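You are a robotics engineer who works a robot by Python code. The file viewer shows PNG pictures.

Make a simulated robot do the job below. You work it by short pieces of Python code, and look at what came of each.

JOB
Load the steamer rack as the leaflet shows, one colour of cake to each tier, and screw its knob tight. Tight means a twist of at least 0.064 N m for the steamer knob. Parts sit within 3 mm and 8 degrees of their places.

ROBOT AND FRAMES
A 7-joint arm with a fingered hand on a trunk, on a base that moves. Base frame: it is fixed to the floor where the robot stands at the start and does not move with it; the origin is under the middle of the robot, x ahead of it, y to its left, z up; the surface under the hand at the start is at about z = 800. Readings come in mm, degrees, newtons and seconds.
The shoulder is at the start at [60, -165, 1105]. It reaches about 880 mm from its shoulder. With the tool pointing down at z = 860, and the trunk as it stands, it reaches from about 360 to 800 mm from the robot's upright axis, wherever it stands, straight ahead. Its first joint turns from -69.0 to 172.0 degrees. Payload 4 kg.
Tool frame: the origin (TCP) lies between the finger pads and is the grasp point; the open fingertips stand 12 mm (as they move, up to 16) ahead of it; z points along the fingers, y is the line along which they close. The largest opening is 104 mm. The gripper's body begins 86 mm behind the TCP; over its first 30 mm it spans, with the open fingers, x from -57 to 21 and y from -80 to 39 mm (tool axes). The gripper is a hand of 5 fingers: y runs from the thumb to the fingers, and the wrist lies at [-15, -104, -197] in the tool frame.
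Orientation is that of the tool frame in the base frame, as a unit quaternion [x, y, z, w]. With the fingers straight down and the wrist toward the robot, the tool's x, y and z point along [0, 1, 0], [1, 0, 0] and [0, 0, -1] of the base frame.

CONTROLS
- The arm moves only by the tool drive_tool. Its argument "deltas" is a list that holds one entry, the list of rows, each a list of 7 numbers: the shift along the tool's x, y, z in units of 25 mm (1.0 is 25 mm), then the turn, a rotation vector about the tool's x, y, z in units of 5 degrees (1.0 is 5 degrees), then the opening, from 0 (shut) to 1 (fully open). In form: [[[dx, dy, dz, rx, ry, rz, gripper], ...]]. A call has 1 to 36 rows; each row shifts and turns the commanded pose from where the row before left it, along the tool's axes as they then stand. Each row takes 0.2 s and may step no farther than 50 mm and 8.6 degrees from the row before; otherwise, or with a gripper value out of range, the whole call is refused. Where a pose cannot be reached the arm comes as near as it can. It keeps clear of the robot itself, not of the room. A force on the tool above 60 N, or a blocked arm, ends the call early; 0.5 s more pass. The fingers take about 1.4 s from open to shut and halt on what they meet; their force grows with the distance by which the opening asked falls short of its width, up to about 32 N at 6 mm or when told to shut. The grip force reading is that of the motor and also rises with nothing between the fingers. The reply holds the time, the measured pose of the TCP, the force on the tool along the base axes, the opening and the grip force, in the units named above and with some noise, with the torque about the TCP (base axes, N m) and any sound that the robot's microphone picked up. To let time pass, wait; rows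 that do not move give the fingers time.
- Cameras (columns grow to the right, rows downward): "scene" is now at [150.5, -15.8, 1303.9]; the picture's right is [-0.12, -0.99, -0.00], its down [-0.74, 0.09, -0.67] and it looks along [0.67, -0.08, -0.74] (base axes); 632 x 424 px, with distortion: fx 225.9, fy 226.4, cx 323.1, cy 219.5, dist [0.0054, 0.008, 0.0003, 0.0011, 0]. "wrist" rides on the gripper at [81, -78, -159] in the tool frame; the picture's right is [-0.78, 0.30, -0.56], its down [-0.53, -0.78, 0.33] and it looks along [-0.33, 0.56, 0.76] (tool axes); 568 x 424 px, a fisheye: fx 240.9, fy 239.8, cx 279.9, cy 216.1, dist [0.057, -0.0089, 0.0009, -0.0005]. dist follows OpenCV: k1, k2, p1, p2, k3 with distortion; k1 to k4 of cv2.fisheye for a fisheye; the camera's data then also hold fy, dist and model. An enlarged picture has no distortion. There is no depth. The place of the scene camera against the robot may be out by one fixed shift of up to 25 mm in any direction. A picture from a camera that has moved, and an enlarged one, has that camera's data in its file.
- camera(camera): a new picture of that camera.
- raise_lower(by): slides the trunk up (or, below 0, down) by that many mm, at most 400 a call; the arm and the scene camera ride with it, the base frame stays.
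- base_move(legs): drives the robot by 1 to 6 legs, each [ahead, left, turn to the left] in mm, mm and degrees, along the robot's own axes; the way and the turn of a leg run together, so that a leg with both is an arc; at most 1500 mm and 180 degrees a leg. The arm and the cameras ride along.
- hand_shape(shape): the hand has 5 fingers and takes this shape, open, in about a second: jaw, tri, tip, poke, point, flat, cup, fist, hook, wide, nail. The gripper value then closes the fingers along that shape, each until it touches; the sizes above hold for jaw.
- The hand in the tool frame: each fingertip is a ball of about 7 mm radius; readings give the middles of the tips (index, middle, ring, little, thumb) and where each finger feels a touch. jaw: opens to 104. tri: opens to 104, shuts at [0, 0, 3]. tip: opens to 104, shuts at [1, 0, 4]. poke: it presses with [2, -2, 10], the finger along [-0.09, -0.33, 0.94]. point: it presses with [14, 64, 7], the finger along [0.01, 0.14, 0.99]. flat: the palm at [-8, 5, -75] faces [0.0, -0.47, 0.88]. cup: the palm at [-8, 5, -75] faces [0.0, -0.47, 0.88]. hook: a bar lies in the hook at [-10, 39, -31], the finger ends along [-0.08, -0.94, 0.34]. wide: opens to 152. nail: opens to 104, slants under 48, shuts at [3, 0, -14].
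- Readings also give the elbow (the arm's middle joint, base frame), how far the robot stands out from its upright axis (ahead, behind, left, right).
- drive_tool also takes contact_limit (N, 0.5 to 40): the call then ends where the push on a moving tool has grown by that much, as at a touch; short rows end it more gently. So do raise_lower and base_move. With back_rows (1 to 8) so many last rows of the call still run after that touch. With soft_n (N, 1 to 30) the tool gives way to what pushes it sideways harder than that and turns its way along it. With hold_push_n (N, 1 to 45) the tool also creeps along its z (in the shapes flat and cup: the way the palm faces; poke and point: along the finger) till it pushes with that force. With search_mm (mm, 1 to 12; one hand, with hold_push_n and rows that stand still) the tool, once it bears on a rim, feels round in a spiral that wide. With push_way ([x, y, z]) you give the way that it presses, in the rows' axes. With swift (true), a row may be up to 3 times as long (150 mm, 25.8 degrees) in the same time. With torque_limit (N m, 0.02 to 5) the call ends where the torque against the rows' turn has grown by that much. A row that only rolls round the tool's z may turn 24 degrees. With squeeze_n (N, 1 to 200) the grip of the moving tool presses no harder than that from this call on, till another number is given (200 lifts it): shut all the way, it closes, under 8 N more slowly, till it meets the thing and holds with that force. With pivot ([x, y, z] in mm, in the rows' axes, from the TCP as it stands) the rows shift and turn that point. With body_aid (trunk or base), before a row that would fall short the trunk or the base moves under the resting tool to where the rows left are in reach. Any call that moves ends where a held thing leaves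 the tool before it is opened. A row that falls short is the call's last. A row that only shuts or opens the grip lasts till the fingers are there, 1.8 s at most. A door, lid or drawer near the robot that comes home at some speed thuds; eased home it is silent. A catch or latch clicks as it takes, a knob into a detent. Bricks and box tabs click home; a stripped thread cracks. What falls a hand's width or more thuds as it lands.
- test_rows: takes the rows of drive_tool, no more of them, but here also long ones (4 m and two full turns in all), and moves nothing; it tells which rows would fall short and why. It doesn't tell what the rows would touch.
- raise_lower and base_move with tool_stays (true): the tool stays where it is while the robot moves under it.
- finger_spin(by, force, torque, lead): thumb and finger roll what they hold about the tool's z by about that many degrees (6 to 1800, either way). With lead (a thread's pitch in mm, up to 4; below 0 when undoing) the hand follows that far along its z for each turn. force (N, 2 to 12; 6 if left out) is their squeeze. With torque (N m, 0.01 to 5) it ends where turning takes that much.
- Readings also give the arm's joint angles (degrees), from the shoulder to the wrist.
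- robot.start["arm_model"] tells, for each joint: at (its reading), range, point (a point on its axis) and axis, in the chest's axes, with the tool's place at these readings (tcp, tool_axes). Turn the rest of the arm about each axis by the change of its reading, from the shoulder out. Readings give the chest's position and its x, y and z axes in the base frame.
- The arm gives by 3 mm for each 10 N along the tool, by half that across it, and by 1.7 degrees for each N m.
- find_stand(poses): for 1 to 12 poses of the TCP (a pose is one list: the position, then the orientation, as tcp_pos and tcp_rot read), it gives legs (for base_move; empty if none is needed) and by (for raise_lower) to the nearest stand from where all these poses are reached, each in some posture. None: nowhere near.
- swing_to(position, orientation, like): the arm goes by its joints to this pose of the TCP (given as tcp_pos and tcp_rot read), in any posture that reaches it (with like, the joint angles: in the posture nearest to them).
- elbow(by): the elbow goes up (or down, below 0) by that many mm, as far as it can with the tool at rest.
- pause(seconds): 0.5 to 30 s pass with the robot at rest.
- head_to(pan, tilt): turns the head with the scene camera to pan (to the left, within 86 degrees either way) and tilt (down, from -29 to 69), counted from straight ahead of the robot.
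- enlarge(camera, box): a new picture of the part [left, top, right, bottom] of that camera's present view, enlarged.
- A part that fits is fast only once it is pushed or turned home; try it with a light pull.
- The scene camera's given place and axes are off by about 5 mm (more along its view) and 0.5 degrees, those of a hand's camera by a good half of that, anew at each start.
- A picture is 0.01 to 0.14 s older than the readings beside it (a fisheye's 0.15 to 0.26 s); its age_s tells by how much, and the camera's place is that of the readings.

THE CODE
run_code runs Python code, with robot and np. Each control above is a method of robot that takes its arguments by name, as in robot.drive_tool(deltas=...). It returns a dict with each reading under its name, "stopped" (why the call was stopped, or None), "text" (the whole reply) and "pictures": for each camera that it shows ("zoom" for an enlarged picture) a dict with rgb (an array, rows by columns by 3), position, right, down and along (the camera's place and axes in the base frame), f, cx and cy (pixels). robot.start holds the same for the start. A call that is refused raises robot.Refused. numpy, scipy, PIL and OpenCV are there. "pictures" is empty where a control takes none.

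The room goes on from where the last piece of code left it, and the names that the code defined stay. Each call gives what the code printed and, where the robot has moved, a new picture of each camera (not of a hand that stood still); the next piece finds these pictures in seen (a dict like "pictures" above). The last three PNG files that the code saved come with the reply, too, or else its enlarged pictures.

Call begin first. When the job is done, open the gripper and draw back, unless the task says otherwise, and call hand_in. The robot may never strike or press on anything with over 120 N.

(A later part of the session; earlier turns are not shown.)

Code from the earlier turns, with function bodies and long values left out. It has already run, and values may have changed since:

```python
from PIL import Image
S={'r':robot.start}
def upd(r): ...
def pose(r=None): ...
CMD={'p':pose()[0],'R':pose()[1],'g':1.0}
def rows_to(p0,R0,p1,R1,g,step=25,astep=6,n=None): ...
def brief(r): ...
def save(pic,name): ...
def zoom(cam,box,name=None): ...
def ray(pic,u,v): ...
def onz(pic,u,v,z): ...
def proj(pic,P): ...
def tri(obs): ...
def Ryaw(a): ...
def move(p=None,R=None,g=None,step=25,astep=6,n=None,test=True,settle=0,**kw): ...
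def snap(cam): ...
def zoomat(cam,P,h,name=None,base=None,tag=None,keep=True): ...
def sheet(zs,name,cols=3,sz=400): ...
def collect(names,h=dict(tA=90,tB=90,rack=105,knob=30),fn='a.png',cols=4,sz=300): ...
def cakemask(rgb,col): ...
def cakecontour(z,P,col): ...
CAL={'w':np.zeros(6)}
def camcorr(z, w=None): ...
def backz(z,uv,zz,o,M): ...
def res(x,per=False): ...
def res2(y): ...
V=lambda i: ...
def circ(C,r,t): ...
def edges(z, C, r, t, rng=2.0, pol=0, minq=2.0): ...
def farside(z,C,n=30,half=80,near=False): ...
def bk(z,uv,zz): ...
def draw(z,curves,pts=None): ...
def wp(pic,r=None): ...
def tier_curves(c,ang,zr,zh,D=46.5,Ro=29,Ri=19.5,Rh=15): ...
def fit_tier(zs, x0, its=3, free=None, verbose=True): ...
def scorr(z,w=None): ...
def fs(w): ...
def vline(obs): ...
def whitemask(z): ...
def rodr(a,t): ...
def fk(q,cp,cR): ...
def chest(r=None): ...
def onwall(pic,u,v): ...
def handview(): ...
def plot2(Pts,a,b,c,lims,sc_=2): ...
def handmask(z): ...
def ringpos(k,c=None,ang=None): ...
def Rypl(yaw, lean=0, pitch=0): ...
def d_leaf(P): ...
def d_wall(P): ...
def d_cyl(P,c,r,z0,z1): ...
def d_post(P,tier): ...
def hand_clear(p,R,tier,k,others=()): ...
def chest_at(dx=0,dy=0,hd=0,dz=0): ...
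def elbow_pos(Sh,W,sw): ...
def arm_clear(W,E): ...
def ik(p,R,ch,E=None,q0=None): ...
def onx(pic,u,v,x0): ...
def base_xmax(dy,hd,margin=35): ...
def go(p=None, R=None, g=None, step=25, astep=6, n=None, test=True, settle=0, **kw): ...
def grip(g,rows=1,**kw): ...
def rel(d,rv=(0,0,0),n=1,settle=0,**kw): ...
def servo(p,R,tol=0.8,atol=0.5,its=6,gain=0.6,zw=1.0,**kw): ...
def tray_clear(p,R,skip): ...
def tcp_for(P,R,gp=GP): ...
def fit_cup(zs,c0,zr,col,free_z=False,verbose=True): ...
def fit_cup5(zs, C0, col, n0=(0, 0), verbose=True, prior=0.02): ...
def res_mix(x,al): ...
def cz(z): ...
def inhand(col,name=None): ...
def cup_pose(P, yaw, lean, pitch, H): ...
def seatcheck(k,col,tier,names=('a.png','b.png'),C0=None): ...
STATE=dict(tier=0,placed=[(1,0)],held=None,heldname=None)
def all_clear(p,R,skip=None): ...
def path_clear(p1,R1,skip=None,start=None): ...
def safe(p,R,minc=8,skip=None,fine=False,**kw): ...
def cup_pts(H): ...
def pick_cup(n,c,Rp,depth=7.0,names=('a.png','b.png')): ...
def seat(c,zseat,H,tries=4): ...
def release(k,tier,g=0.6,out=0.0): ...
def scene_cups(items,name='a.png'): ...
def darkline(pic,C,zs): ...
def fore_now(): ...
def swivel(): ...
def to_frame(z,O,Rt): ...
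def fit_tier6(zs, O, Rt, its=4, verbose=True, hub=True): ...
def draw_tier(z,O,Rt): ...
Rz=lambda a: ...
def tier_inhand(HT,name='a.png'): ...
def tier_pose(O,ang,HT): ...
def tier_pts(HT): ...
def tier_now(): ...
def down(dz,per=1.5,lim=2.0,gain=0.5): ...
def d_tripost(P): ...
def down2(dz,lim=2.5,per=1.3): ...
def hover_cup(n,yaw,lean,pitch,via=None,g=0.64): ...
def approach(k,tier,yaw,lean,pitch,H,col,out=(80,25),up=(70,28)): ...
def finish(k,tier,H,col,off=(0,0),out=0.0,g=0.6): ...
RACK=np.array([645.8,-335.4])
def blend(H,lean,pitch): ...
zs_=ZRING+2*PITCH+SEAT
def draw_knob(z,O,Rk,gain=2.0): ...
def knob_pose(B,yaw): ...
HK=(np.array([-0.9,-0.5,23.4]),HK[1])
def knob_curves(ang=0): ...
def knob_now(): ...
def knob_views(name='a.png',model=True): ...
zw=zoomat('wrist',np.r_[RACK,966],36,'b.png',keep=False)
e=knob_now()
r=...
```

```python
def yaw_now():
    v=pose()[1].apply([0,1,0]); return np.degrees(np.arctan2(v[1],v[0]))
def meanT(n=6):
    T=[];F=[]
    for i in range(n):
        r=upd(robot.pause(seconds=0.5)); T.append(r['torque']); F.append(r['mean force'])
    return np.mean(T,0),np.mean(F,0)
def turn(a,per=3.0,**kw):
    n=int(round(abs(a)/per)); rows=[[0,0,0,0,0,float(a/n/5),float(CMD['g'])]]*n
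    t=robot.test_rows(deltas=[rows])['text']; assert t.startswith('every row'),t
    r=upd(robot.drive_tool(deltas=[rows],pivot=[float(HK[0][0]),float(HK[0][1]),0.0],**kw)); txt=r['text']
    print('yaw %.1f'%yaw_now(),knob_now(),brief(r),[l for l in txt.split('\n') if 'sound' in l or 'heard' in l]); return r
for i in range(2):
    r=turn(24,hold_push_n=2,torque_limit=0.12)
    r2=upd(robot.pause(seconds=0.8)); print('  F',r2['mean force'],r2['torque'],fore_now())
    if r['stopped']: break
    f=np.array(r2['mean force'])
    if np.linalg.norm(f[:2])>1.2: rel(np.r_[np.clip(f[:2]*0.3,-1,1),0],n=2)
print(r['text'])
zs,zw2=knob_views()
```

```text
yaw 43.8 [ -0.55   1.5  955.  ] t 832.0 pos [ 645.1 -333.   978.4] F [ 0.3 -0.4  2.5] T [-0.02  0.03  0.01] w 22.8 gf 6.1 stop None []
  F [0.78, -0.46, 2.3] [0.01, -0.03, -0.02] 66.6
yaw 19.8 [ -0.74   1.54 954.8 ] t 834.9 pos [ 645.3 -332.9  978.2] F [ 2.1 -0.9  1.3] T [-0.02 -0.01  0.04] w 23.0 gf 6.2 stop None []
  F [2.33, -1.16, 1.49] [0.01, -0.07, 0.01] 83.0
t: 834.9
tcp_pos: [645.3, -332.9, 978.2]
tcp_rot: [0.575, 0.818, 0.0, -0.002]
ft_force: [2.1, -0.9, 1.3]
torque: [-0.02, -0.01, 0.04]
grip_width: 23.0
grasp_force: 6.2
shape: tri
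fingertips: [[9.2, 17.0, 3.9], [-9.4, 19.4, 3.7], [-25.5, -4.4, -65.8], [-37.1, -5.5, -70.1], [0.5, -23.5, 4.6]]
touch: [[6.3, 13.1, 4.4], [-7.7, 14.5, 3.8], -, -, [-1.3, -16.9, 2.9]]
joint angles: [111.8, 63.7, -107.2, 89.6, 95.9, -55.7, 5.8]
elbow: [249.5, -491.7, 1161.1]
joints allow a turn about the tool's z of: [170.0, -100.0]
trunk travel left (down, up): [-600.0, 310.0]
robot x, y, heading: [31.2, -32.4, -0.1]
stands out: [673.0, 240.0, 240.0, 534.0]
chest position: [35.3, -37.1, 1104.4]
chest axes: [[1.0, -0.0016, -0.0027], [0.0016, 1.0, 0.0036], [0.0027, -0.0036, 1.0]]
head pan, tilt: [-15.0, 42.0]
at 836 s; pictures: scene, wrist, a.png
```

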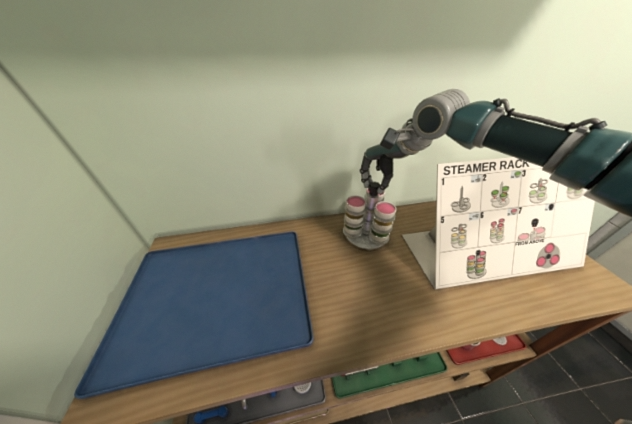

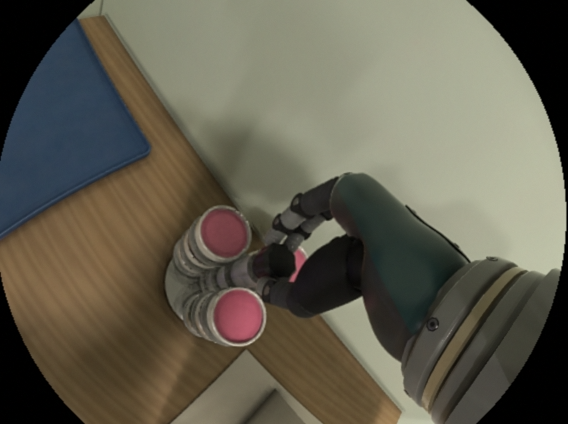

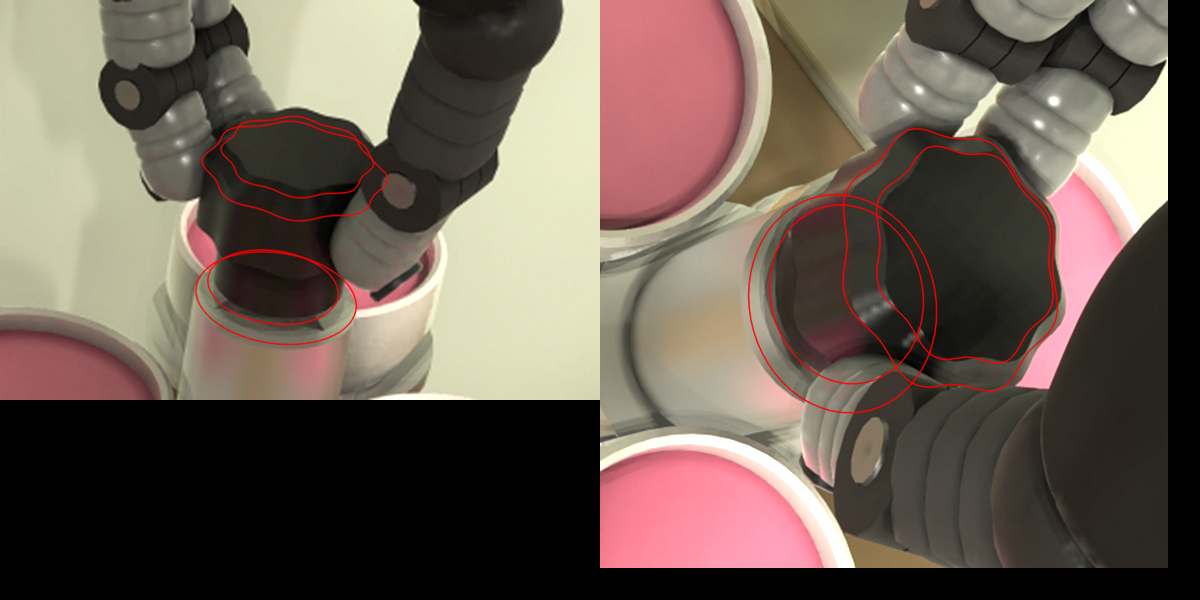

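```python
for i in range(4):
    r=turn(21,hold_push_n=2,torque_limit=0.12)
    r2=upd(robot.pause(seconds=0.8)); print('  F',r2['mean force'],r2['torque'],fore_now(),all_clear(*pose(),skip='post'))
    if r['stopped']: break
    f=np.array(r2['mean force'])
    if np.linalg.norm(f[:2])>1.2: rel(np.r_[np.clip(f[:2]*0.3,-1,1),0],n=2)
upd(robot.pause(seconds=0.5)); print(S['r']['mean force'])
zs,zw2=knob_views()
```

```text
yaw -1.1 [ -0.58   0.38 956.1 ] t 838.0 pos [ 645.8 -334.2  979.5] F [-0.1  1.5  1.6] T [0.   0.   0.02] w 22.6 gf 6.1 stop None []
  F [-0.48, 0.98, 1.5] [0.02, -0.02, -0.01] 102.3 (19.8, 'cup02')
yaw -22.2 [ -0.58   0.37 955.8 ] t 840.6 pos [ 646.1 -334.5  979.2] F [ 2.4 -0.4  2.1] T [0. 0. 0.] w 22.5 gf 6.1 stop None []
  F [2.26, -0.07, 2.28] [-0.02, -0.03, 0.01] 122.3 (19.7, 'cup12')
yaw -43.3 [  0.08   0.07 955.5 ] t 843.7 pos [ 646.9 -335.1  978.9] F [-0.3  1.6  2.3] T [ 0.02 -0.02  0.01] w 23.1 gf 5.8 stop None []
  F [-0.1, 1.66, 1.91] [0.01, 0.0, 0.01] 136.6 (19.5, 'cup22')
yaw -64.1 [ -0.15  -0.12 955.41] t 846.8 pos [ 646.8 -335.5  978.8] F [ 0.7 -2.1  2.2] T [-0.01 -0.03  0.02] w 23.0 gf 5.9 stop None []
  F [1.15, -1.63, 1.98] [-0.02, -0.02, 0.01] 145.9 (19.3, 'cup22')
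[0.15, -0.94, 1.98]
at 849 s; pictures: scene, wrist, a.png
```

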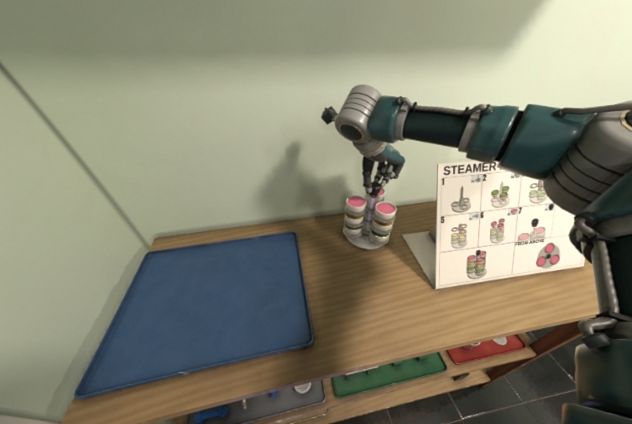

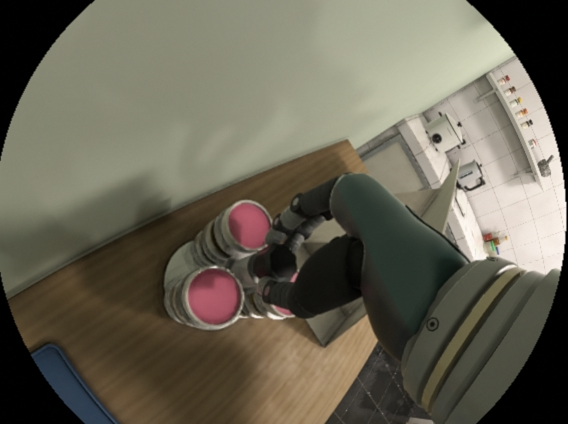

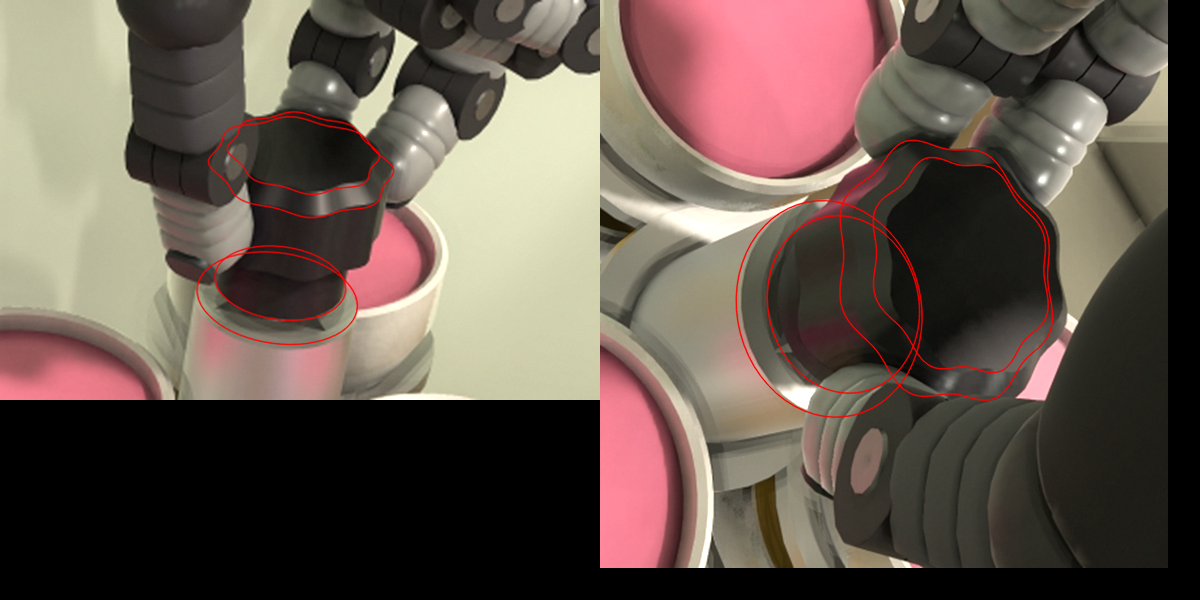

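```python
for i in range(3):
    r=rel([0,0,1.2],n=3); r=upd(robot.pause(seconds=0.8)); print(knob_now(),r['mean force'])
    if r['mean force'][2]<-1.2: break
zs,zw2=knob_views()
```

```text
[ -0.2    0.07 955.61] [0.61, -1.43, 0.26]
[  1.3   -1.33 955.91] [-0.94, 0.02, -3.34]
at 852 s; pictures: scene, wrist, a.png
```

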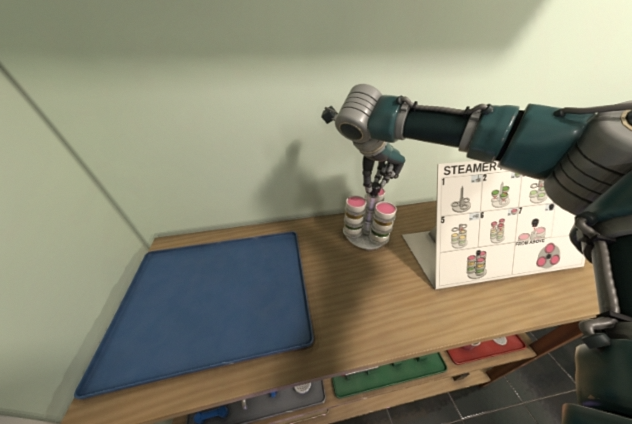

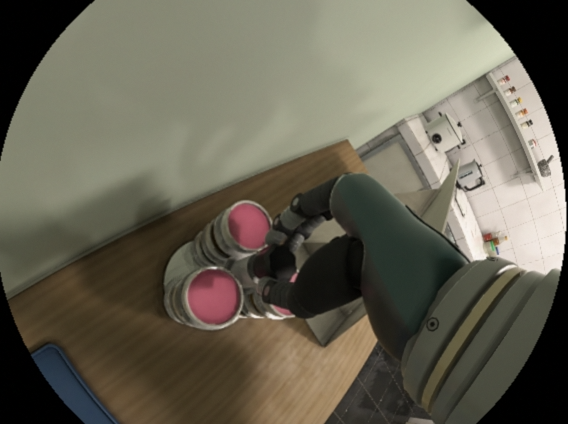

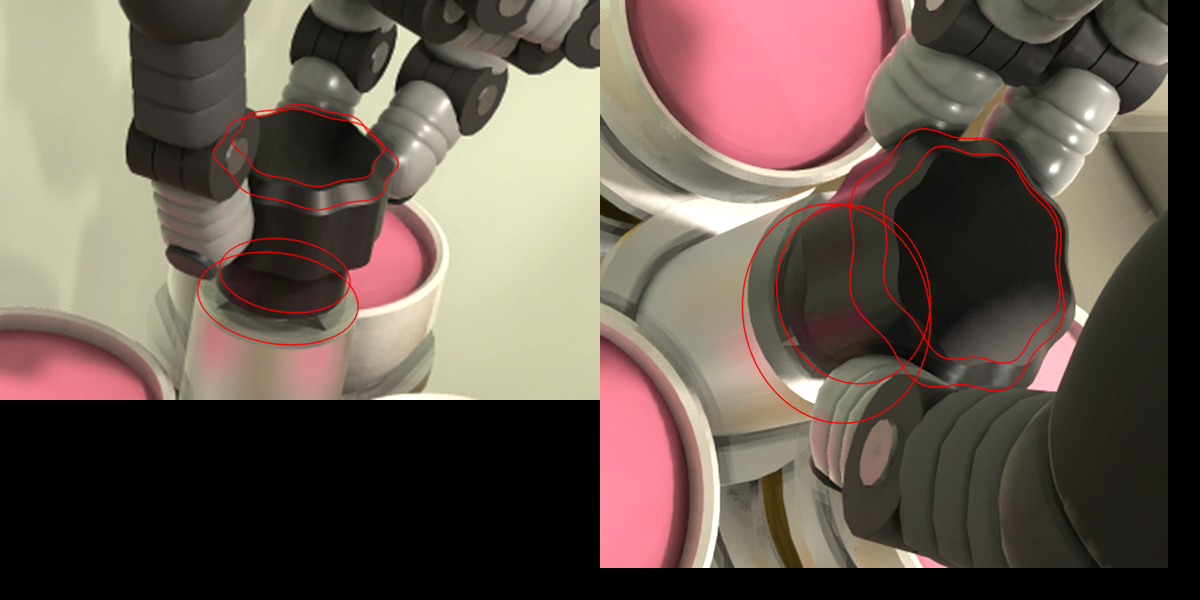

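```python
r=rel([0,0,-1.2],n=2)
r=grip(0.48,2); print(brief(r),r.get('touch')); STATE['held']=None
r=rel([0,0,35],n=5,contact_limit=3); print(brief(r)); assert not r['stopped']
r=upd(robot.hand_shape(shape='tip')); CMD['g']=1.0
r=grip(0.46,2); print(r['fingertips'],r['grip_width'])
R48=Ryaw(48)
safe(np.r_[RACK,1018],Ryaw(-10),minc=15); safe(np.r_[RACK,1010],R48,minc=15,fine=True,its=2,tol=1.2)
def knob_pics(name='a.png',B=955.8,ang=25.9,model=True):
    t=np.linspace(0,2*np.pi,60); ims=[]
    zs=zoomat('scene',np.r_[RACK,966]-CAL['s'][:3],36,keep=False); zw=zoomat('wrist',np.r_[RACK,966],36,keep=False)
    for z in (zs,zw):
        zz=cz(z); zz['rgb']=np.clip(zz['rgb'].astype(float)*1.4,0,255).astype(np.uint8)
        cs=[circ(np.r_[RACK,951.9],14.8,t)]+[np.r_[RACK,B]+Rz(ang).apply(c_) for c_ in knob_curves()]
        ims.append(draw(zz,cs if model else []))
    sheet(ims,name,2,600); return zs,zw
knob_pics()
```

```text
t 854.4 pos [ 648.3 -335.8  979.5] F [0.  0.2 0.1] T [ 0.02 -0.03  0.  ] w 49.4 gf 0.1 stop None None
t 856.2 pos [ 646.7 -334.5 1015.7] F [ 0.4 -1.   0.3] T [ 0.    0.   -0.02] w 49.4 gf 0.0 stop None
[[1.2, 29.9, 3.3], [-9.3, -4.6, -46.6], [-25.1, -6.8, -55.8], [-36.3, -8.3, -62.6], [-0.2, -32.7, 3.3]] 46.6
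clear (50.4, 'wall') t 861.0 pos [ 646.5 -337.2 1018.7] F [-0.2  0.2  0. ] T [0.03 0.   0.01] w 46.4 gf 0.1 stop None  q [113.9, 61.0, -103.2, 94.9, 75.6, -69.9, 46.4] E [264.1, -487.2, 1173.9]
clear (48.3, 'wall') t 866.0 pos [ 645.4 -336.8 1009.2] F [-0.7 -0.7 -0.5] T [-0.02  0.01  0.02] w 46.4 gf 0.1 stop None (array([-0.4, -1.4, -0.8]), 0.42, 2) q [103.4, 59.9, -92.1, 75.0, 113.8, -69.5, -34.6] E [279.3, -483.8, 1148.6]
at 866 s; pictures: scene, wrist, a.png
```

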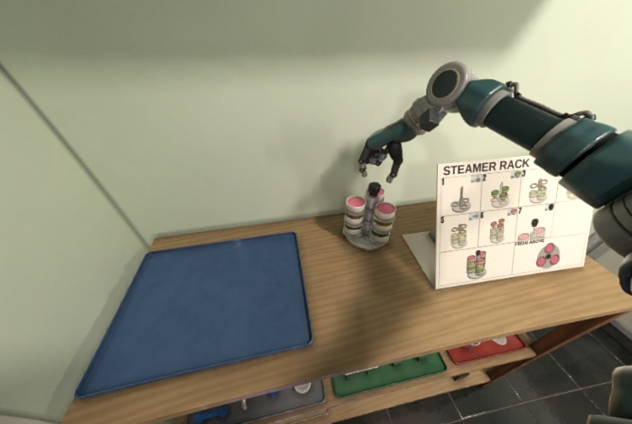

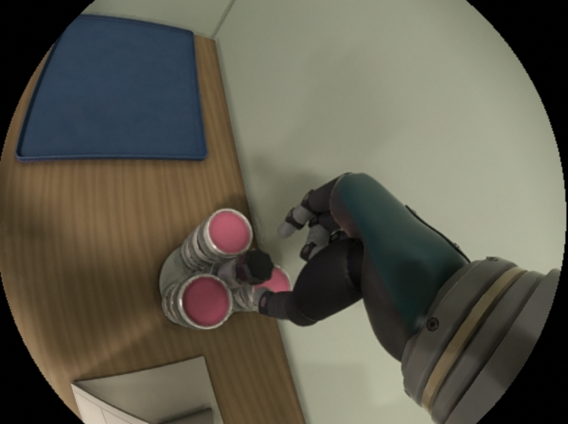

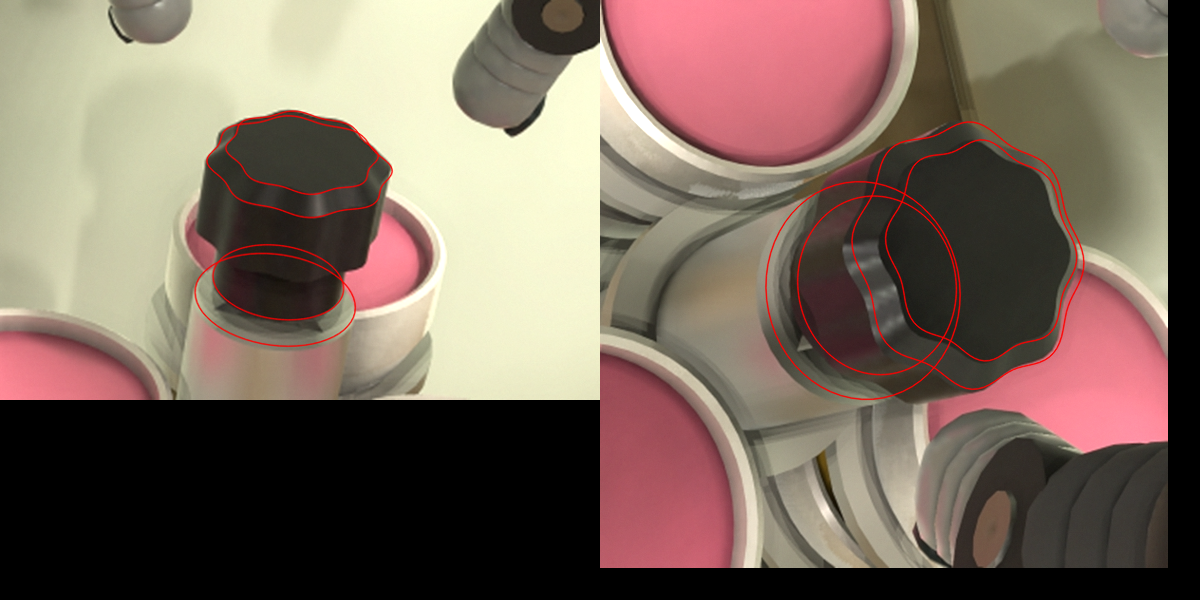

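```python
PC=np.array([0.3,-0.7,3.5])
r=servo(tcp_for(np.r_[RACK+[-0.6,0.9],976],R48,PC),R48,step=5,contact_limit=2.5,tol=0.7,its=8); print(brief(r),r['err'])
assert not r['stopped']
r=upd(robot.finger_spin(by=180,force=5,torque=0.08,lead=1.25)); print(r['text'])
knob_pics(model=True)
```

```text
t 876.9 pos [ 646.9 -334.1  979.5] F [-0.3 -0.6  0. ] T [-0.03 -0.01  0.01] w 46.4 gf 0.0 stop None (array([ 1.01,  0.08, -0.  ]), 0.23, 8)
t: 892.5
tcp_pos: [645.6, -334.3, 979.6]
tcp_rot: [0.36, 0.933, 0.0, 0.001]
ft_force: [-0.2, 0.3, 0.5]
mean force: [0.1, 0.14, 0.15]
torque: [0.04, 0.02, 0.01]
grip_width: 32.6
grasp_force: 0.0
shape: tip
fingertips: [[7.6, 21.8, 4.2], [-8.8, -3.2, -49.2], [-24.6, -6.6, -57.3], [-37.0, -7.1, -64.8], [-8.6, -26.8, 3.0]]
joint angles: [102.7, 60.6, -95.5, 76.5, 115.1, -65.5, -35.5]
elbow: [269.2, -484.1, 1141.0]
trunk travel left (down, up): [-596.0, 314.0]
robot x, y, heading: [31.2, -32.4, -0.1]
stands out: [675.0, 240.0, 240.0, 520.0]
chest position: [35.1, -37.0, 1100.9]
chest axes: [[1.0, -0.0017, -0.0026], [0.0017, 1.0, 0.0036], [0.0026, -0.0036, 1.0]]
head pan, tilt: [-15.0, 42.0]
fingers rolled: 179.0
strokes: 6
at 892 s; pictures: scene, wrist, a.png
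```

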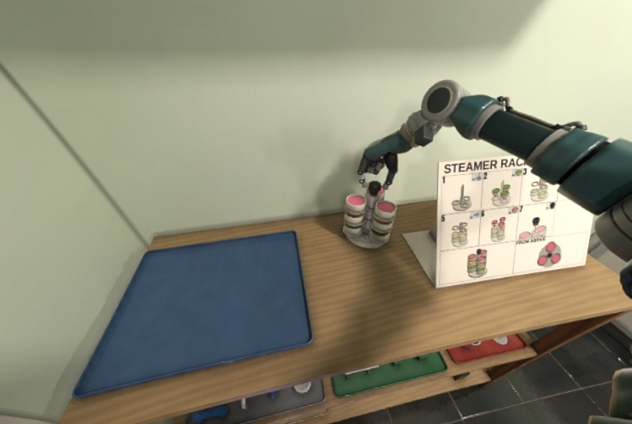

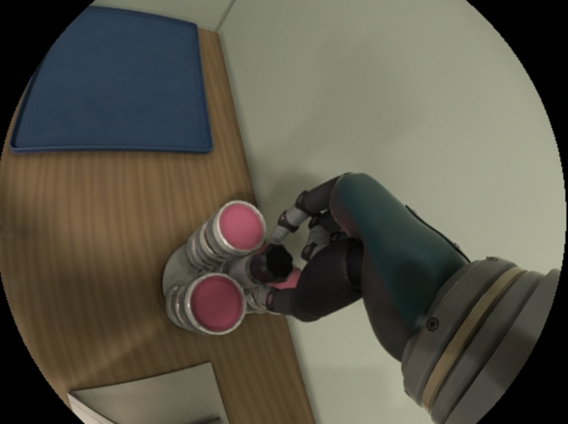

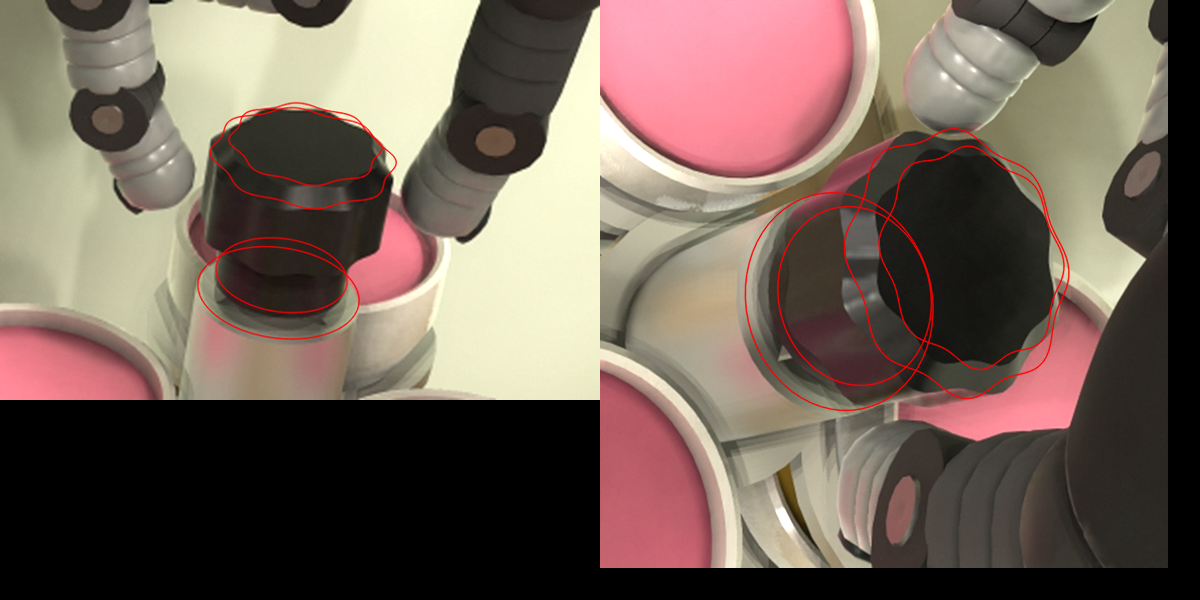

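```python
r=upd(robot.finger_spin(by=360,force=5,torque=0.08,lead=1.25)); print(r['text'])
knob_pics(model=True)
```

```text
t: 915.0
tcp_pos: [646.5, -333.9, 977.6]
tcp_rot: [0.36, 0.933, 0.0, 0.001]
ft_force: [-0.3, 0.8, 0.7]
mean force: [0.3, -0.51, 0.19]
torque: [0.02, -0.03, 0.01]
grip_width: 30.6
grasp_force: 0.0
shape: tip
fingertips: [[7.6, 22.6, 3.8], [-8.8, -3.2, -49.2], [-25.6, -7.4, -55.8], [-36.0, -8.1, -64.2], [-7.6, -26.0, 4.7]]
joint angles: [102.6, 60.6, -95.5, 76.6, 115.0, -65.4, -35.5]
elbow: [269.2, -484.1, 1141.0]
trunk travel left (down, up): [-596.0, 314.0]
robot x, y, heading: [31.2, -32.4, -0.1]
stands out: [675.0, 240.0, 240.0, 520.0]
chest position: [35.1, -37.0, 1100.9]
chest axes: [[1.0, -0.0016, -0.0026], [0.0016, 1.0, 0.0036], [0.0026, -0.0036, 1.0]]
head pan, tilt: [-15.0, 42.0]
fingers rolled: 361.0
strokes: 10
at 915 s; pictures: scene, wrist, a.png
```

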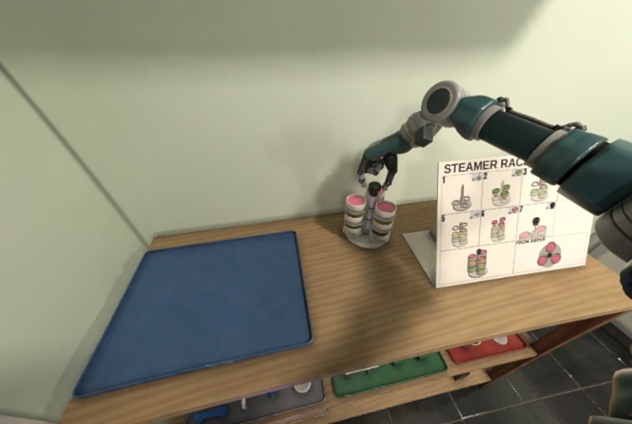

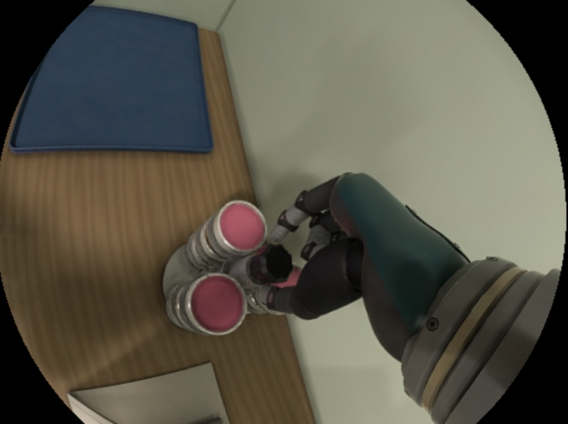

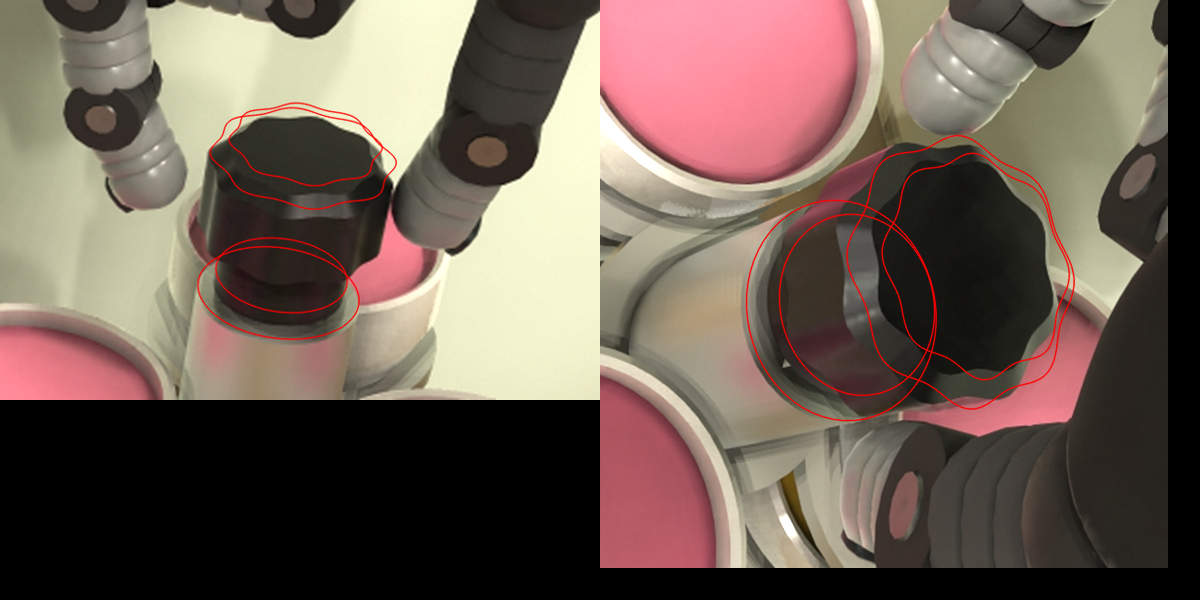

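```python
CMD['g']=0.40
r=grip(0.40,1); print(brief(r),r['fingertips'])
r=servo(tcp_for(np.r_[RACK+[-0.6,0.9],972.8],R48,PC),R48,step=2,contact_limit=2.5,tol=0.8,its=5); print(brief(r),r['err'])
assert not r['stopped']
r=upd(robot.finger_spin(by=600,force=6,torque=0.10,lead=1.25)); print(r['text'])
knob_pics(model=True,B=951.9)
```

```text
t 915.7 pos [ 646.5 -333.8  977.6] F [-0.2 -1.  -0.1] T [-0.02  0.    0.  ] w 39.1 gf 0.0 stop None [[0.4, 28.4, 4.0], [-8.7, -4.4, -47.0], [-25.6, -7.4, -55.8], [-36.1, -8.6, -61.5], [0.4, -27.8, 2.6]]
t 922.1 pos [ 644.6 -335.4  975.5] F [-0.1  0.   0.1] T [ 0.    0.01 -0.01] w 39.1 gf 0.1 stop None (array([-1.29, -1.22, -0.8 ]), 0.23, 5)
t: 948.8
tcp_pos: [645.2, -333.1, 974.9]
tcp_rot: [0.357, 0.934, 0.001, -0.001]
ft_force: [-0.5, -0.8, 0.0]
mean force: [-0.32, -0.15, -0.01]
torque: [0.03, -0.02, 0.01]
grip_width: 36.1
grasp_force: 0.0
shape: tip
fingertips: [[0.2, 23.7, 3.4], [-8.5, -2.6, -51.3], [-25.6, -6.5, -58.6], [-36.2, -7.1, -66.2], [0.2, -28.3, 3.3]]
joint angles: [102.0, 60.5, -95.2, 76.3, 115.1, -65.5, -35.8]
elbow: [273.3, -484.6, 1134.9]
trunk travel left (down, up): [-596.0, 314.0]
robot x, y, heading: [31.1, -32.4, -0.1]
stands out: [675.0, 240.0, 240.0, 520.0]
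chest position: [35.0, -36.9, 1101.0]
chest axes: [[1.0, -0.0015, -0.0026], [0.0015, 1.0, 0.0036], [0.0026, -0.0036, 1.0]]
head pan, tilt: [-15.0, 42.0]
fingers rolled: 488.0
strokes: 12
stopped: the twist at the wrist rose to the torque asked for
at 949 s; pictures: scene, wrist, a.png
```

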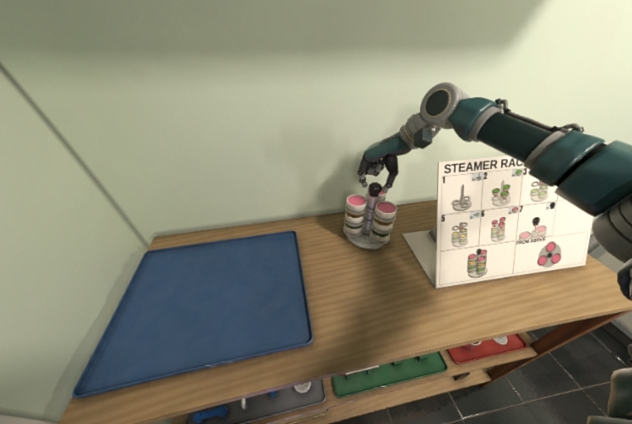

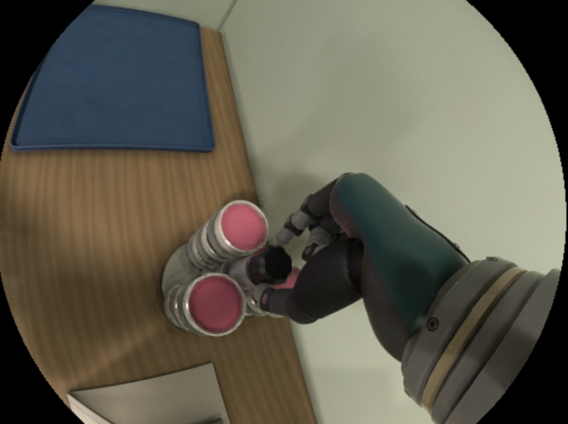

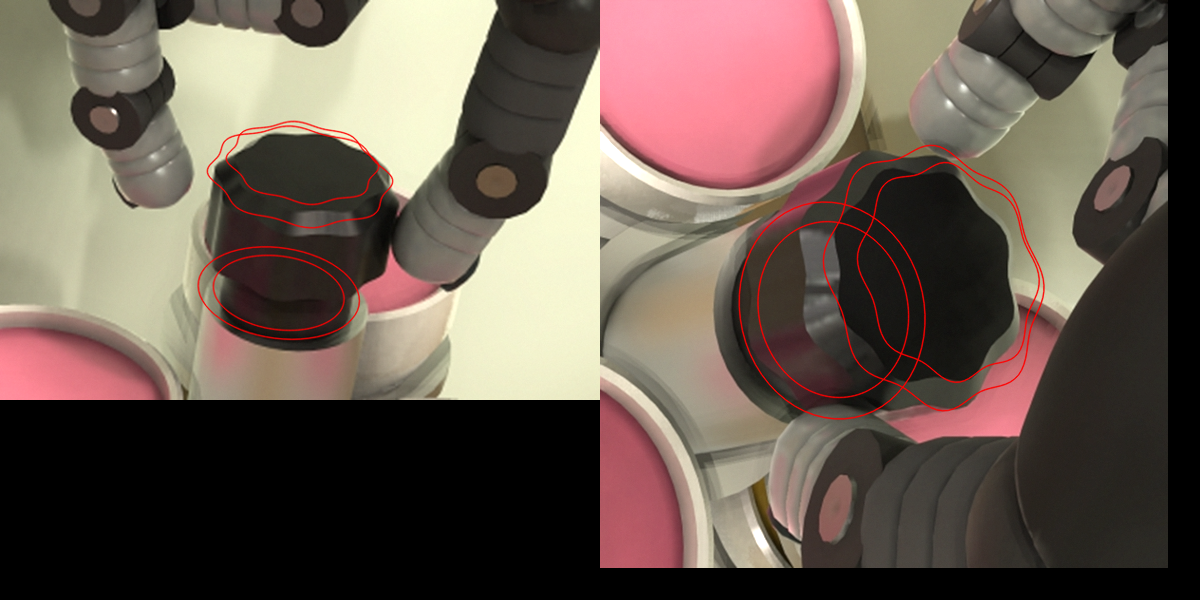

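```python
CMD['g']=0.48
r=grip(0.48,2); print(brief(r),r['fingertips'])
r=rel([0,0,40],n=6,contact_limit=3); print(brief(r)); assert not r['stopped']
safe([600,-345,1030],Ryaw(-35)); upd(robot.pause(seconds=0.5))
z=zoomat('wrist',np.r_[RACK,930],85,'a.png',keep=False)
for k in (0,1,2): fit_cup5([z],np.r_[ringpos(k),zs_],'p',prior=0.05); print(ringpos(k))
safe([560,-130,1040],Ryaw(-20)); upd(robot.pause(seconds=0.5))
r=go([520,-420,1130],Ryaw(-20)) if False else None
zs=zoomat('scene',np.r_[RACK,895]-CAL['s'][:3],110,'c.png',keep=False)
```

```text
t 949.8 pos [ 645.2 -333.2  974.9] F [ 0.4 -1.2 -0.4] T [0.02 0.02 0.  ] w 48.9 gf 0.1 stop None [[0.2, 32.3, 4.3], [-9.3, -2.7, -48.3], [-25.4, -6.4, -55.7], [-36.5, -7.8, -61.9], [-0.3, -33.4, 3.1]]
t 951.9 pos [ 644.2 -333.2 1014. ] F [-0.2  0.3 -0.6] T [ 0.02  0.   -0.02] w 48.9 gf 0.0 stop None
clear (41.8, 'leaf') t 955.0 pos [ 600.  -346.1 1028.9] F [-0.5  1.2  0. ] T [ 0.02 -0.03  0.  ] w 48.9 gf 0.1 stop None  q [119.5, 61.3, -105.7, 103.4, 69.8, -87.4, 74.6] E [251.1, -484.7, 1182.7]
cup5 [ 650.72 -292.24  934.09   -0.86    1.6 ] med 0.08
[ 650.29 -289.62]
cup5 [ 602.5  -355.32  934.37   -0.37    3.06] med 0.09
[ 603.91 -354.4 ]
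cup5 [ 680.97 -366.15  934.58    0.9     2.1 ] med 0.2
[ 683.2  -362.18]
clear (47.6, 'leaf') t 957.7 pos [ 557.3 -131.1 1042.7] F [ 0.1  0.2 -0.7] T [ 0.04  0.   -0.01] w 48.9 gf 0.0 stop None  q [119.7, 40.4, -100.1, 113.4, 77.1, -90.7, 90.6] E [329.1, -403.4, 1233.0]
at 958 s; pictures: scene, wrist, a.png, c.png
```

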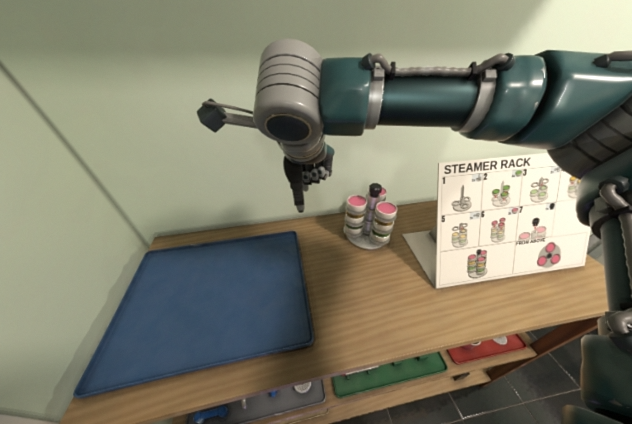

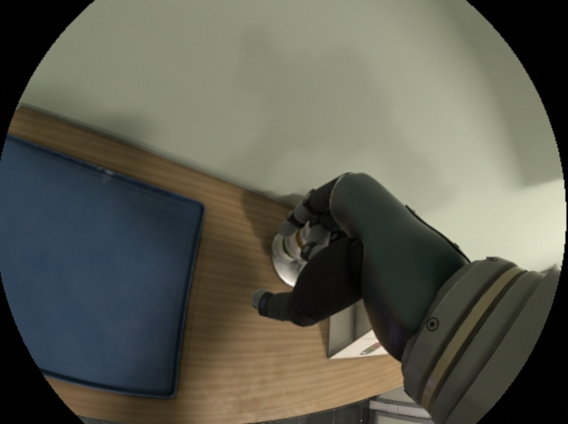

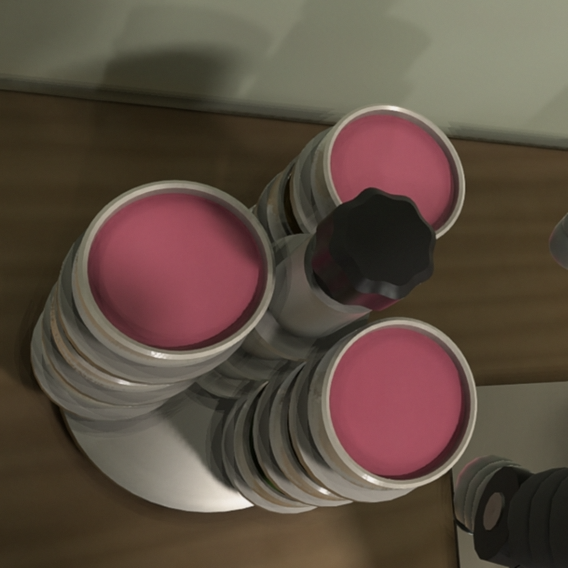

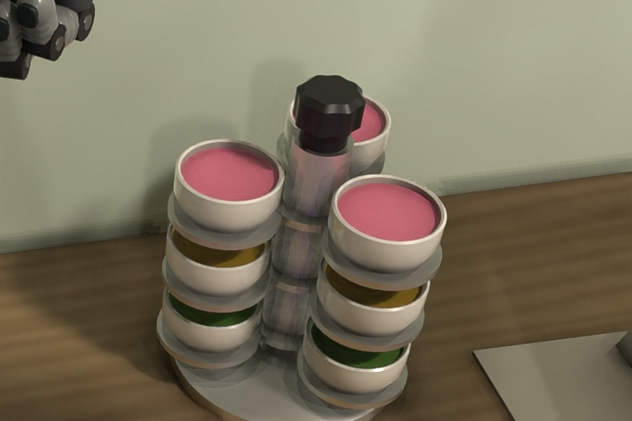

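```python
r=upd(robot.hand_shape(shape='tri')); CMD['g']=1.0
r=grip(0.48,2)
RACK=np.array([643.3,-336.6]); RANG=82.6
safe([600,-250,1040],Ryaw(10))
safe(np.r_[RACK,1008],Ryaw(40),minc=15,fine=True,its=2,tol=1.2)
zs,zw=knob_pics(model=True,B=951.9,ang=0)
Image.fromarray(np.clip(zw['rgb'].astype(float)*2.5,0,255).astype(np.uint8)).save('b.png')
Image.fromarray(np.clip(zs['rgb'].astype(float)*1.8,0,255).astype(np.uint8)).save('c.png')
```

```text
clear (95.8, 'cup02') t 962.4 pos [ 602.2 -246.4 1036.9] F [-0.1  0.1 -0.4] T [0.   0.03 0.  ] w 49.2 gf 0.0 stop None  q [114.5, 60.1, -97.8, 104.4, 83.6, -69.5, 37.0] E [262.2, -483.0, 1177.7]
clear (50.2, 'post') t 966.7 pos [ 642.3 -335.5 1008.7] F [-0.6  0.2  0.5] T [-0.01 -0.02  0.01] w 49.2 gf 0.1 stop None (array([-1. ,  1.1,  0.7]), 0.19, 2) q [103.9, 61.7, -92.2, 79.2, 109.0, -66.8, -24.0] E [262.0, -489.7, 1144.8]
at 967 s; pictures: scene, wrist, a.png, b.png, c.png
```

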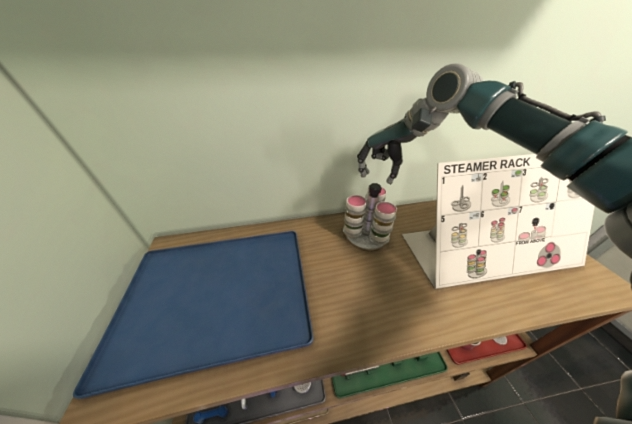

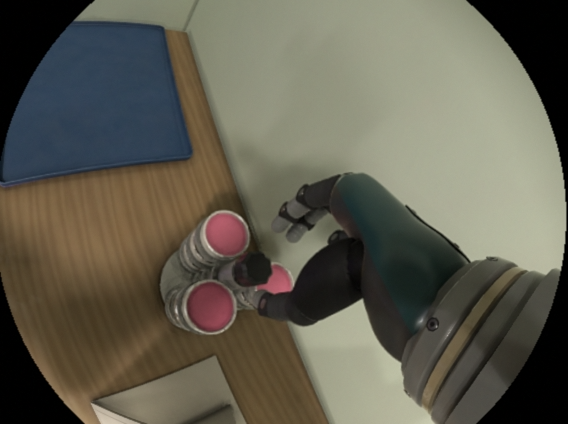

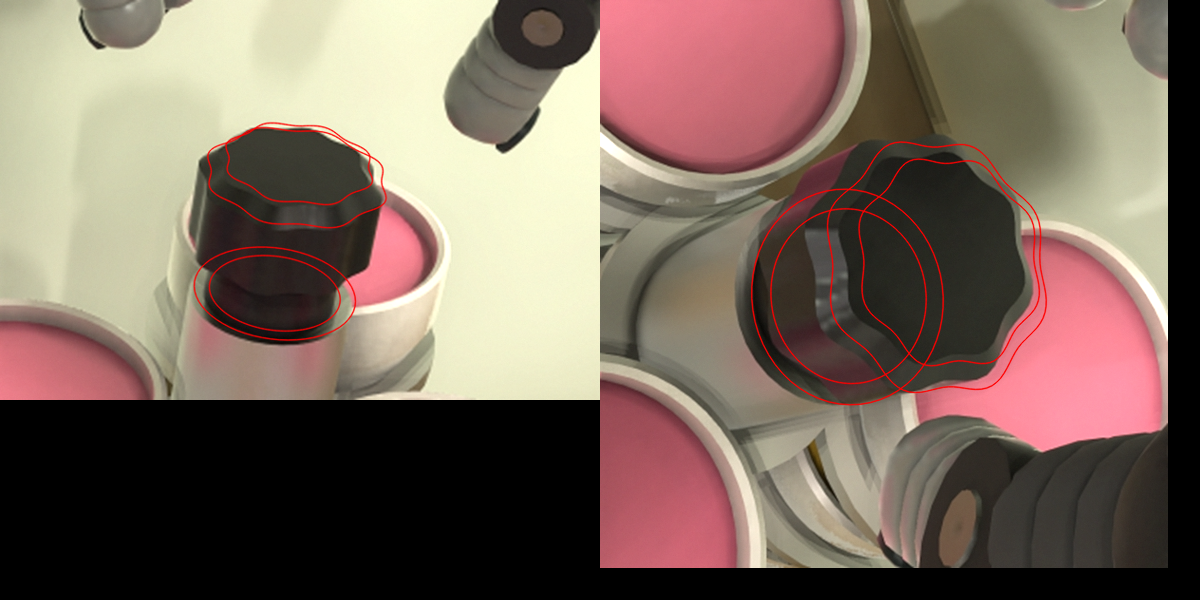

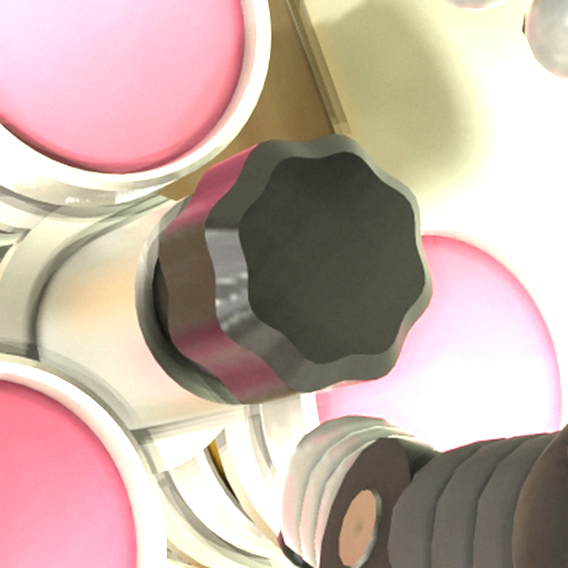

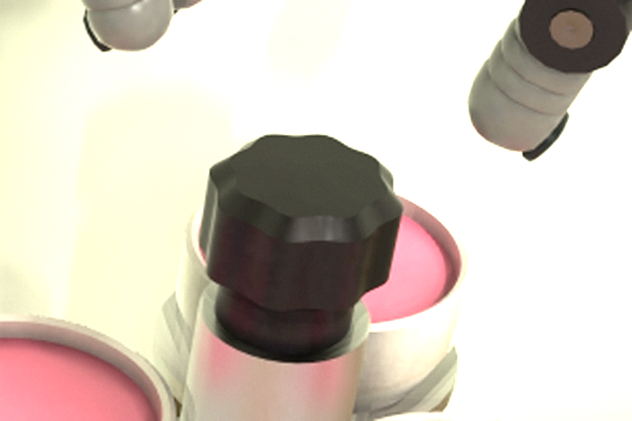

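```python
L=np.array([onz(cz(zw),u,v,980.4) for u,v in [(241,232),(283,160),(352,153),(411,207),(425,282),(388,352),(316,361),(254,308)]])
cK=L.mean(0); an=np.degrees(np.angle(np.exp(8j*np.arctan2(*(L-cK)[:,1::-1].T)).mean()))/8; print(cK,np.linalg.norm((L-cK)[:,:2],axis=1),an)
print('scene',onz(cz(zs),301,175,980.4))
RACK=(cK[:2]+onz(cz(zs),301,175,980.4)[:2])/2; yawk=an+45; print(RACK,yawk)
Rk=Ryaw(yawk); GK=np.array([-0.4,-0.6,3.5])
r=servo(np.r_[RACK,1000],Rk,tol=1.2,its=2)
r=servo(tcp_for(np.r_[RACK,971.5],Rk,GK),Rk,step=5,contact_limit=2.5,tol=0.6,its=8); print(brief(r),r['err'],fore_now())
assert not r['stopped']
T0_,F0_=meanT(10); print('free',T0_*1000,F0_)
r=grip(0,3,squeeze_n=6); print(brief(r),r['fingertips'],r.get('touch'))
for i in range(3):
    r=upd(robot.pause(seconds=1)); f=np.array(r['mean force'])-F0_; print(f)
    if np.linalg.norm(f[:2])<1.0: break
    rel(np.r_[np.clip(f[:2]*0.35,-1,1),0],n=2)
T1_,F1_=meanT(10); print('gripped',(T1_-T0_)*1000,F1_,yaw_now())
zs,zw=knob_pics(model=True,B=951.9,ang=an)
```

```text
[ 641.41 -335.27  980.4 ] [13.33 13.74 13.68 13.43 13.5  13.77 13.29 13.3 ] 7.087486643544319
scene [ 642.79 -333.92  980.4 ]
[ 642.1  -334.59] 52.08748664354432
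t 974.8 pos [ 641.9 -333.8  975.3] F [0.  0.4 0.5] T [-0.03  0.    0.02] w 49.2 gf 0.1 stop None (array([-0.26,  0.08,  0.3 ]), 0.28, 4) 59.1
free [ 9. -0. -0.] [-0.12 -0.06  0.03]
t 982.0 pos [ 642.  -333.9  975. ] F [-0.5 -1.1  0.5] T [ 0.01  0.04 -0.01] w 26.6 gf 5.0 stop None [[9.2, 17.1, 3.8], [-9.3, 17.9, 3.8], [-25.1, -6.1, -63.1], [-35.6, -8.1, -68.7], [0.1, -23.9, 2.4]] [[5.6, 12.5, 3.7], [-7.3, 12.6, 4.2], None, None, [-1.8, -18.8, 2.4]]
[-0.42  0.19  0.01]
gripped [-1. -8.  6.] [-0.21 -0.08 -0.06] 52.18780231698546
at 988 s; pictures: scene, wrist, a.png
```

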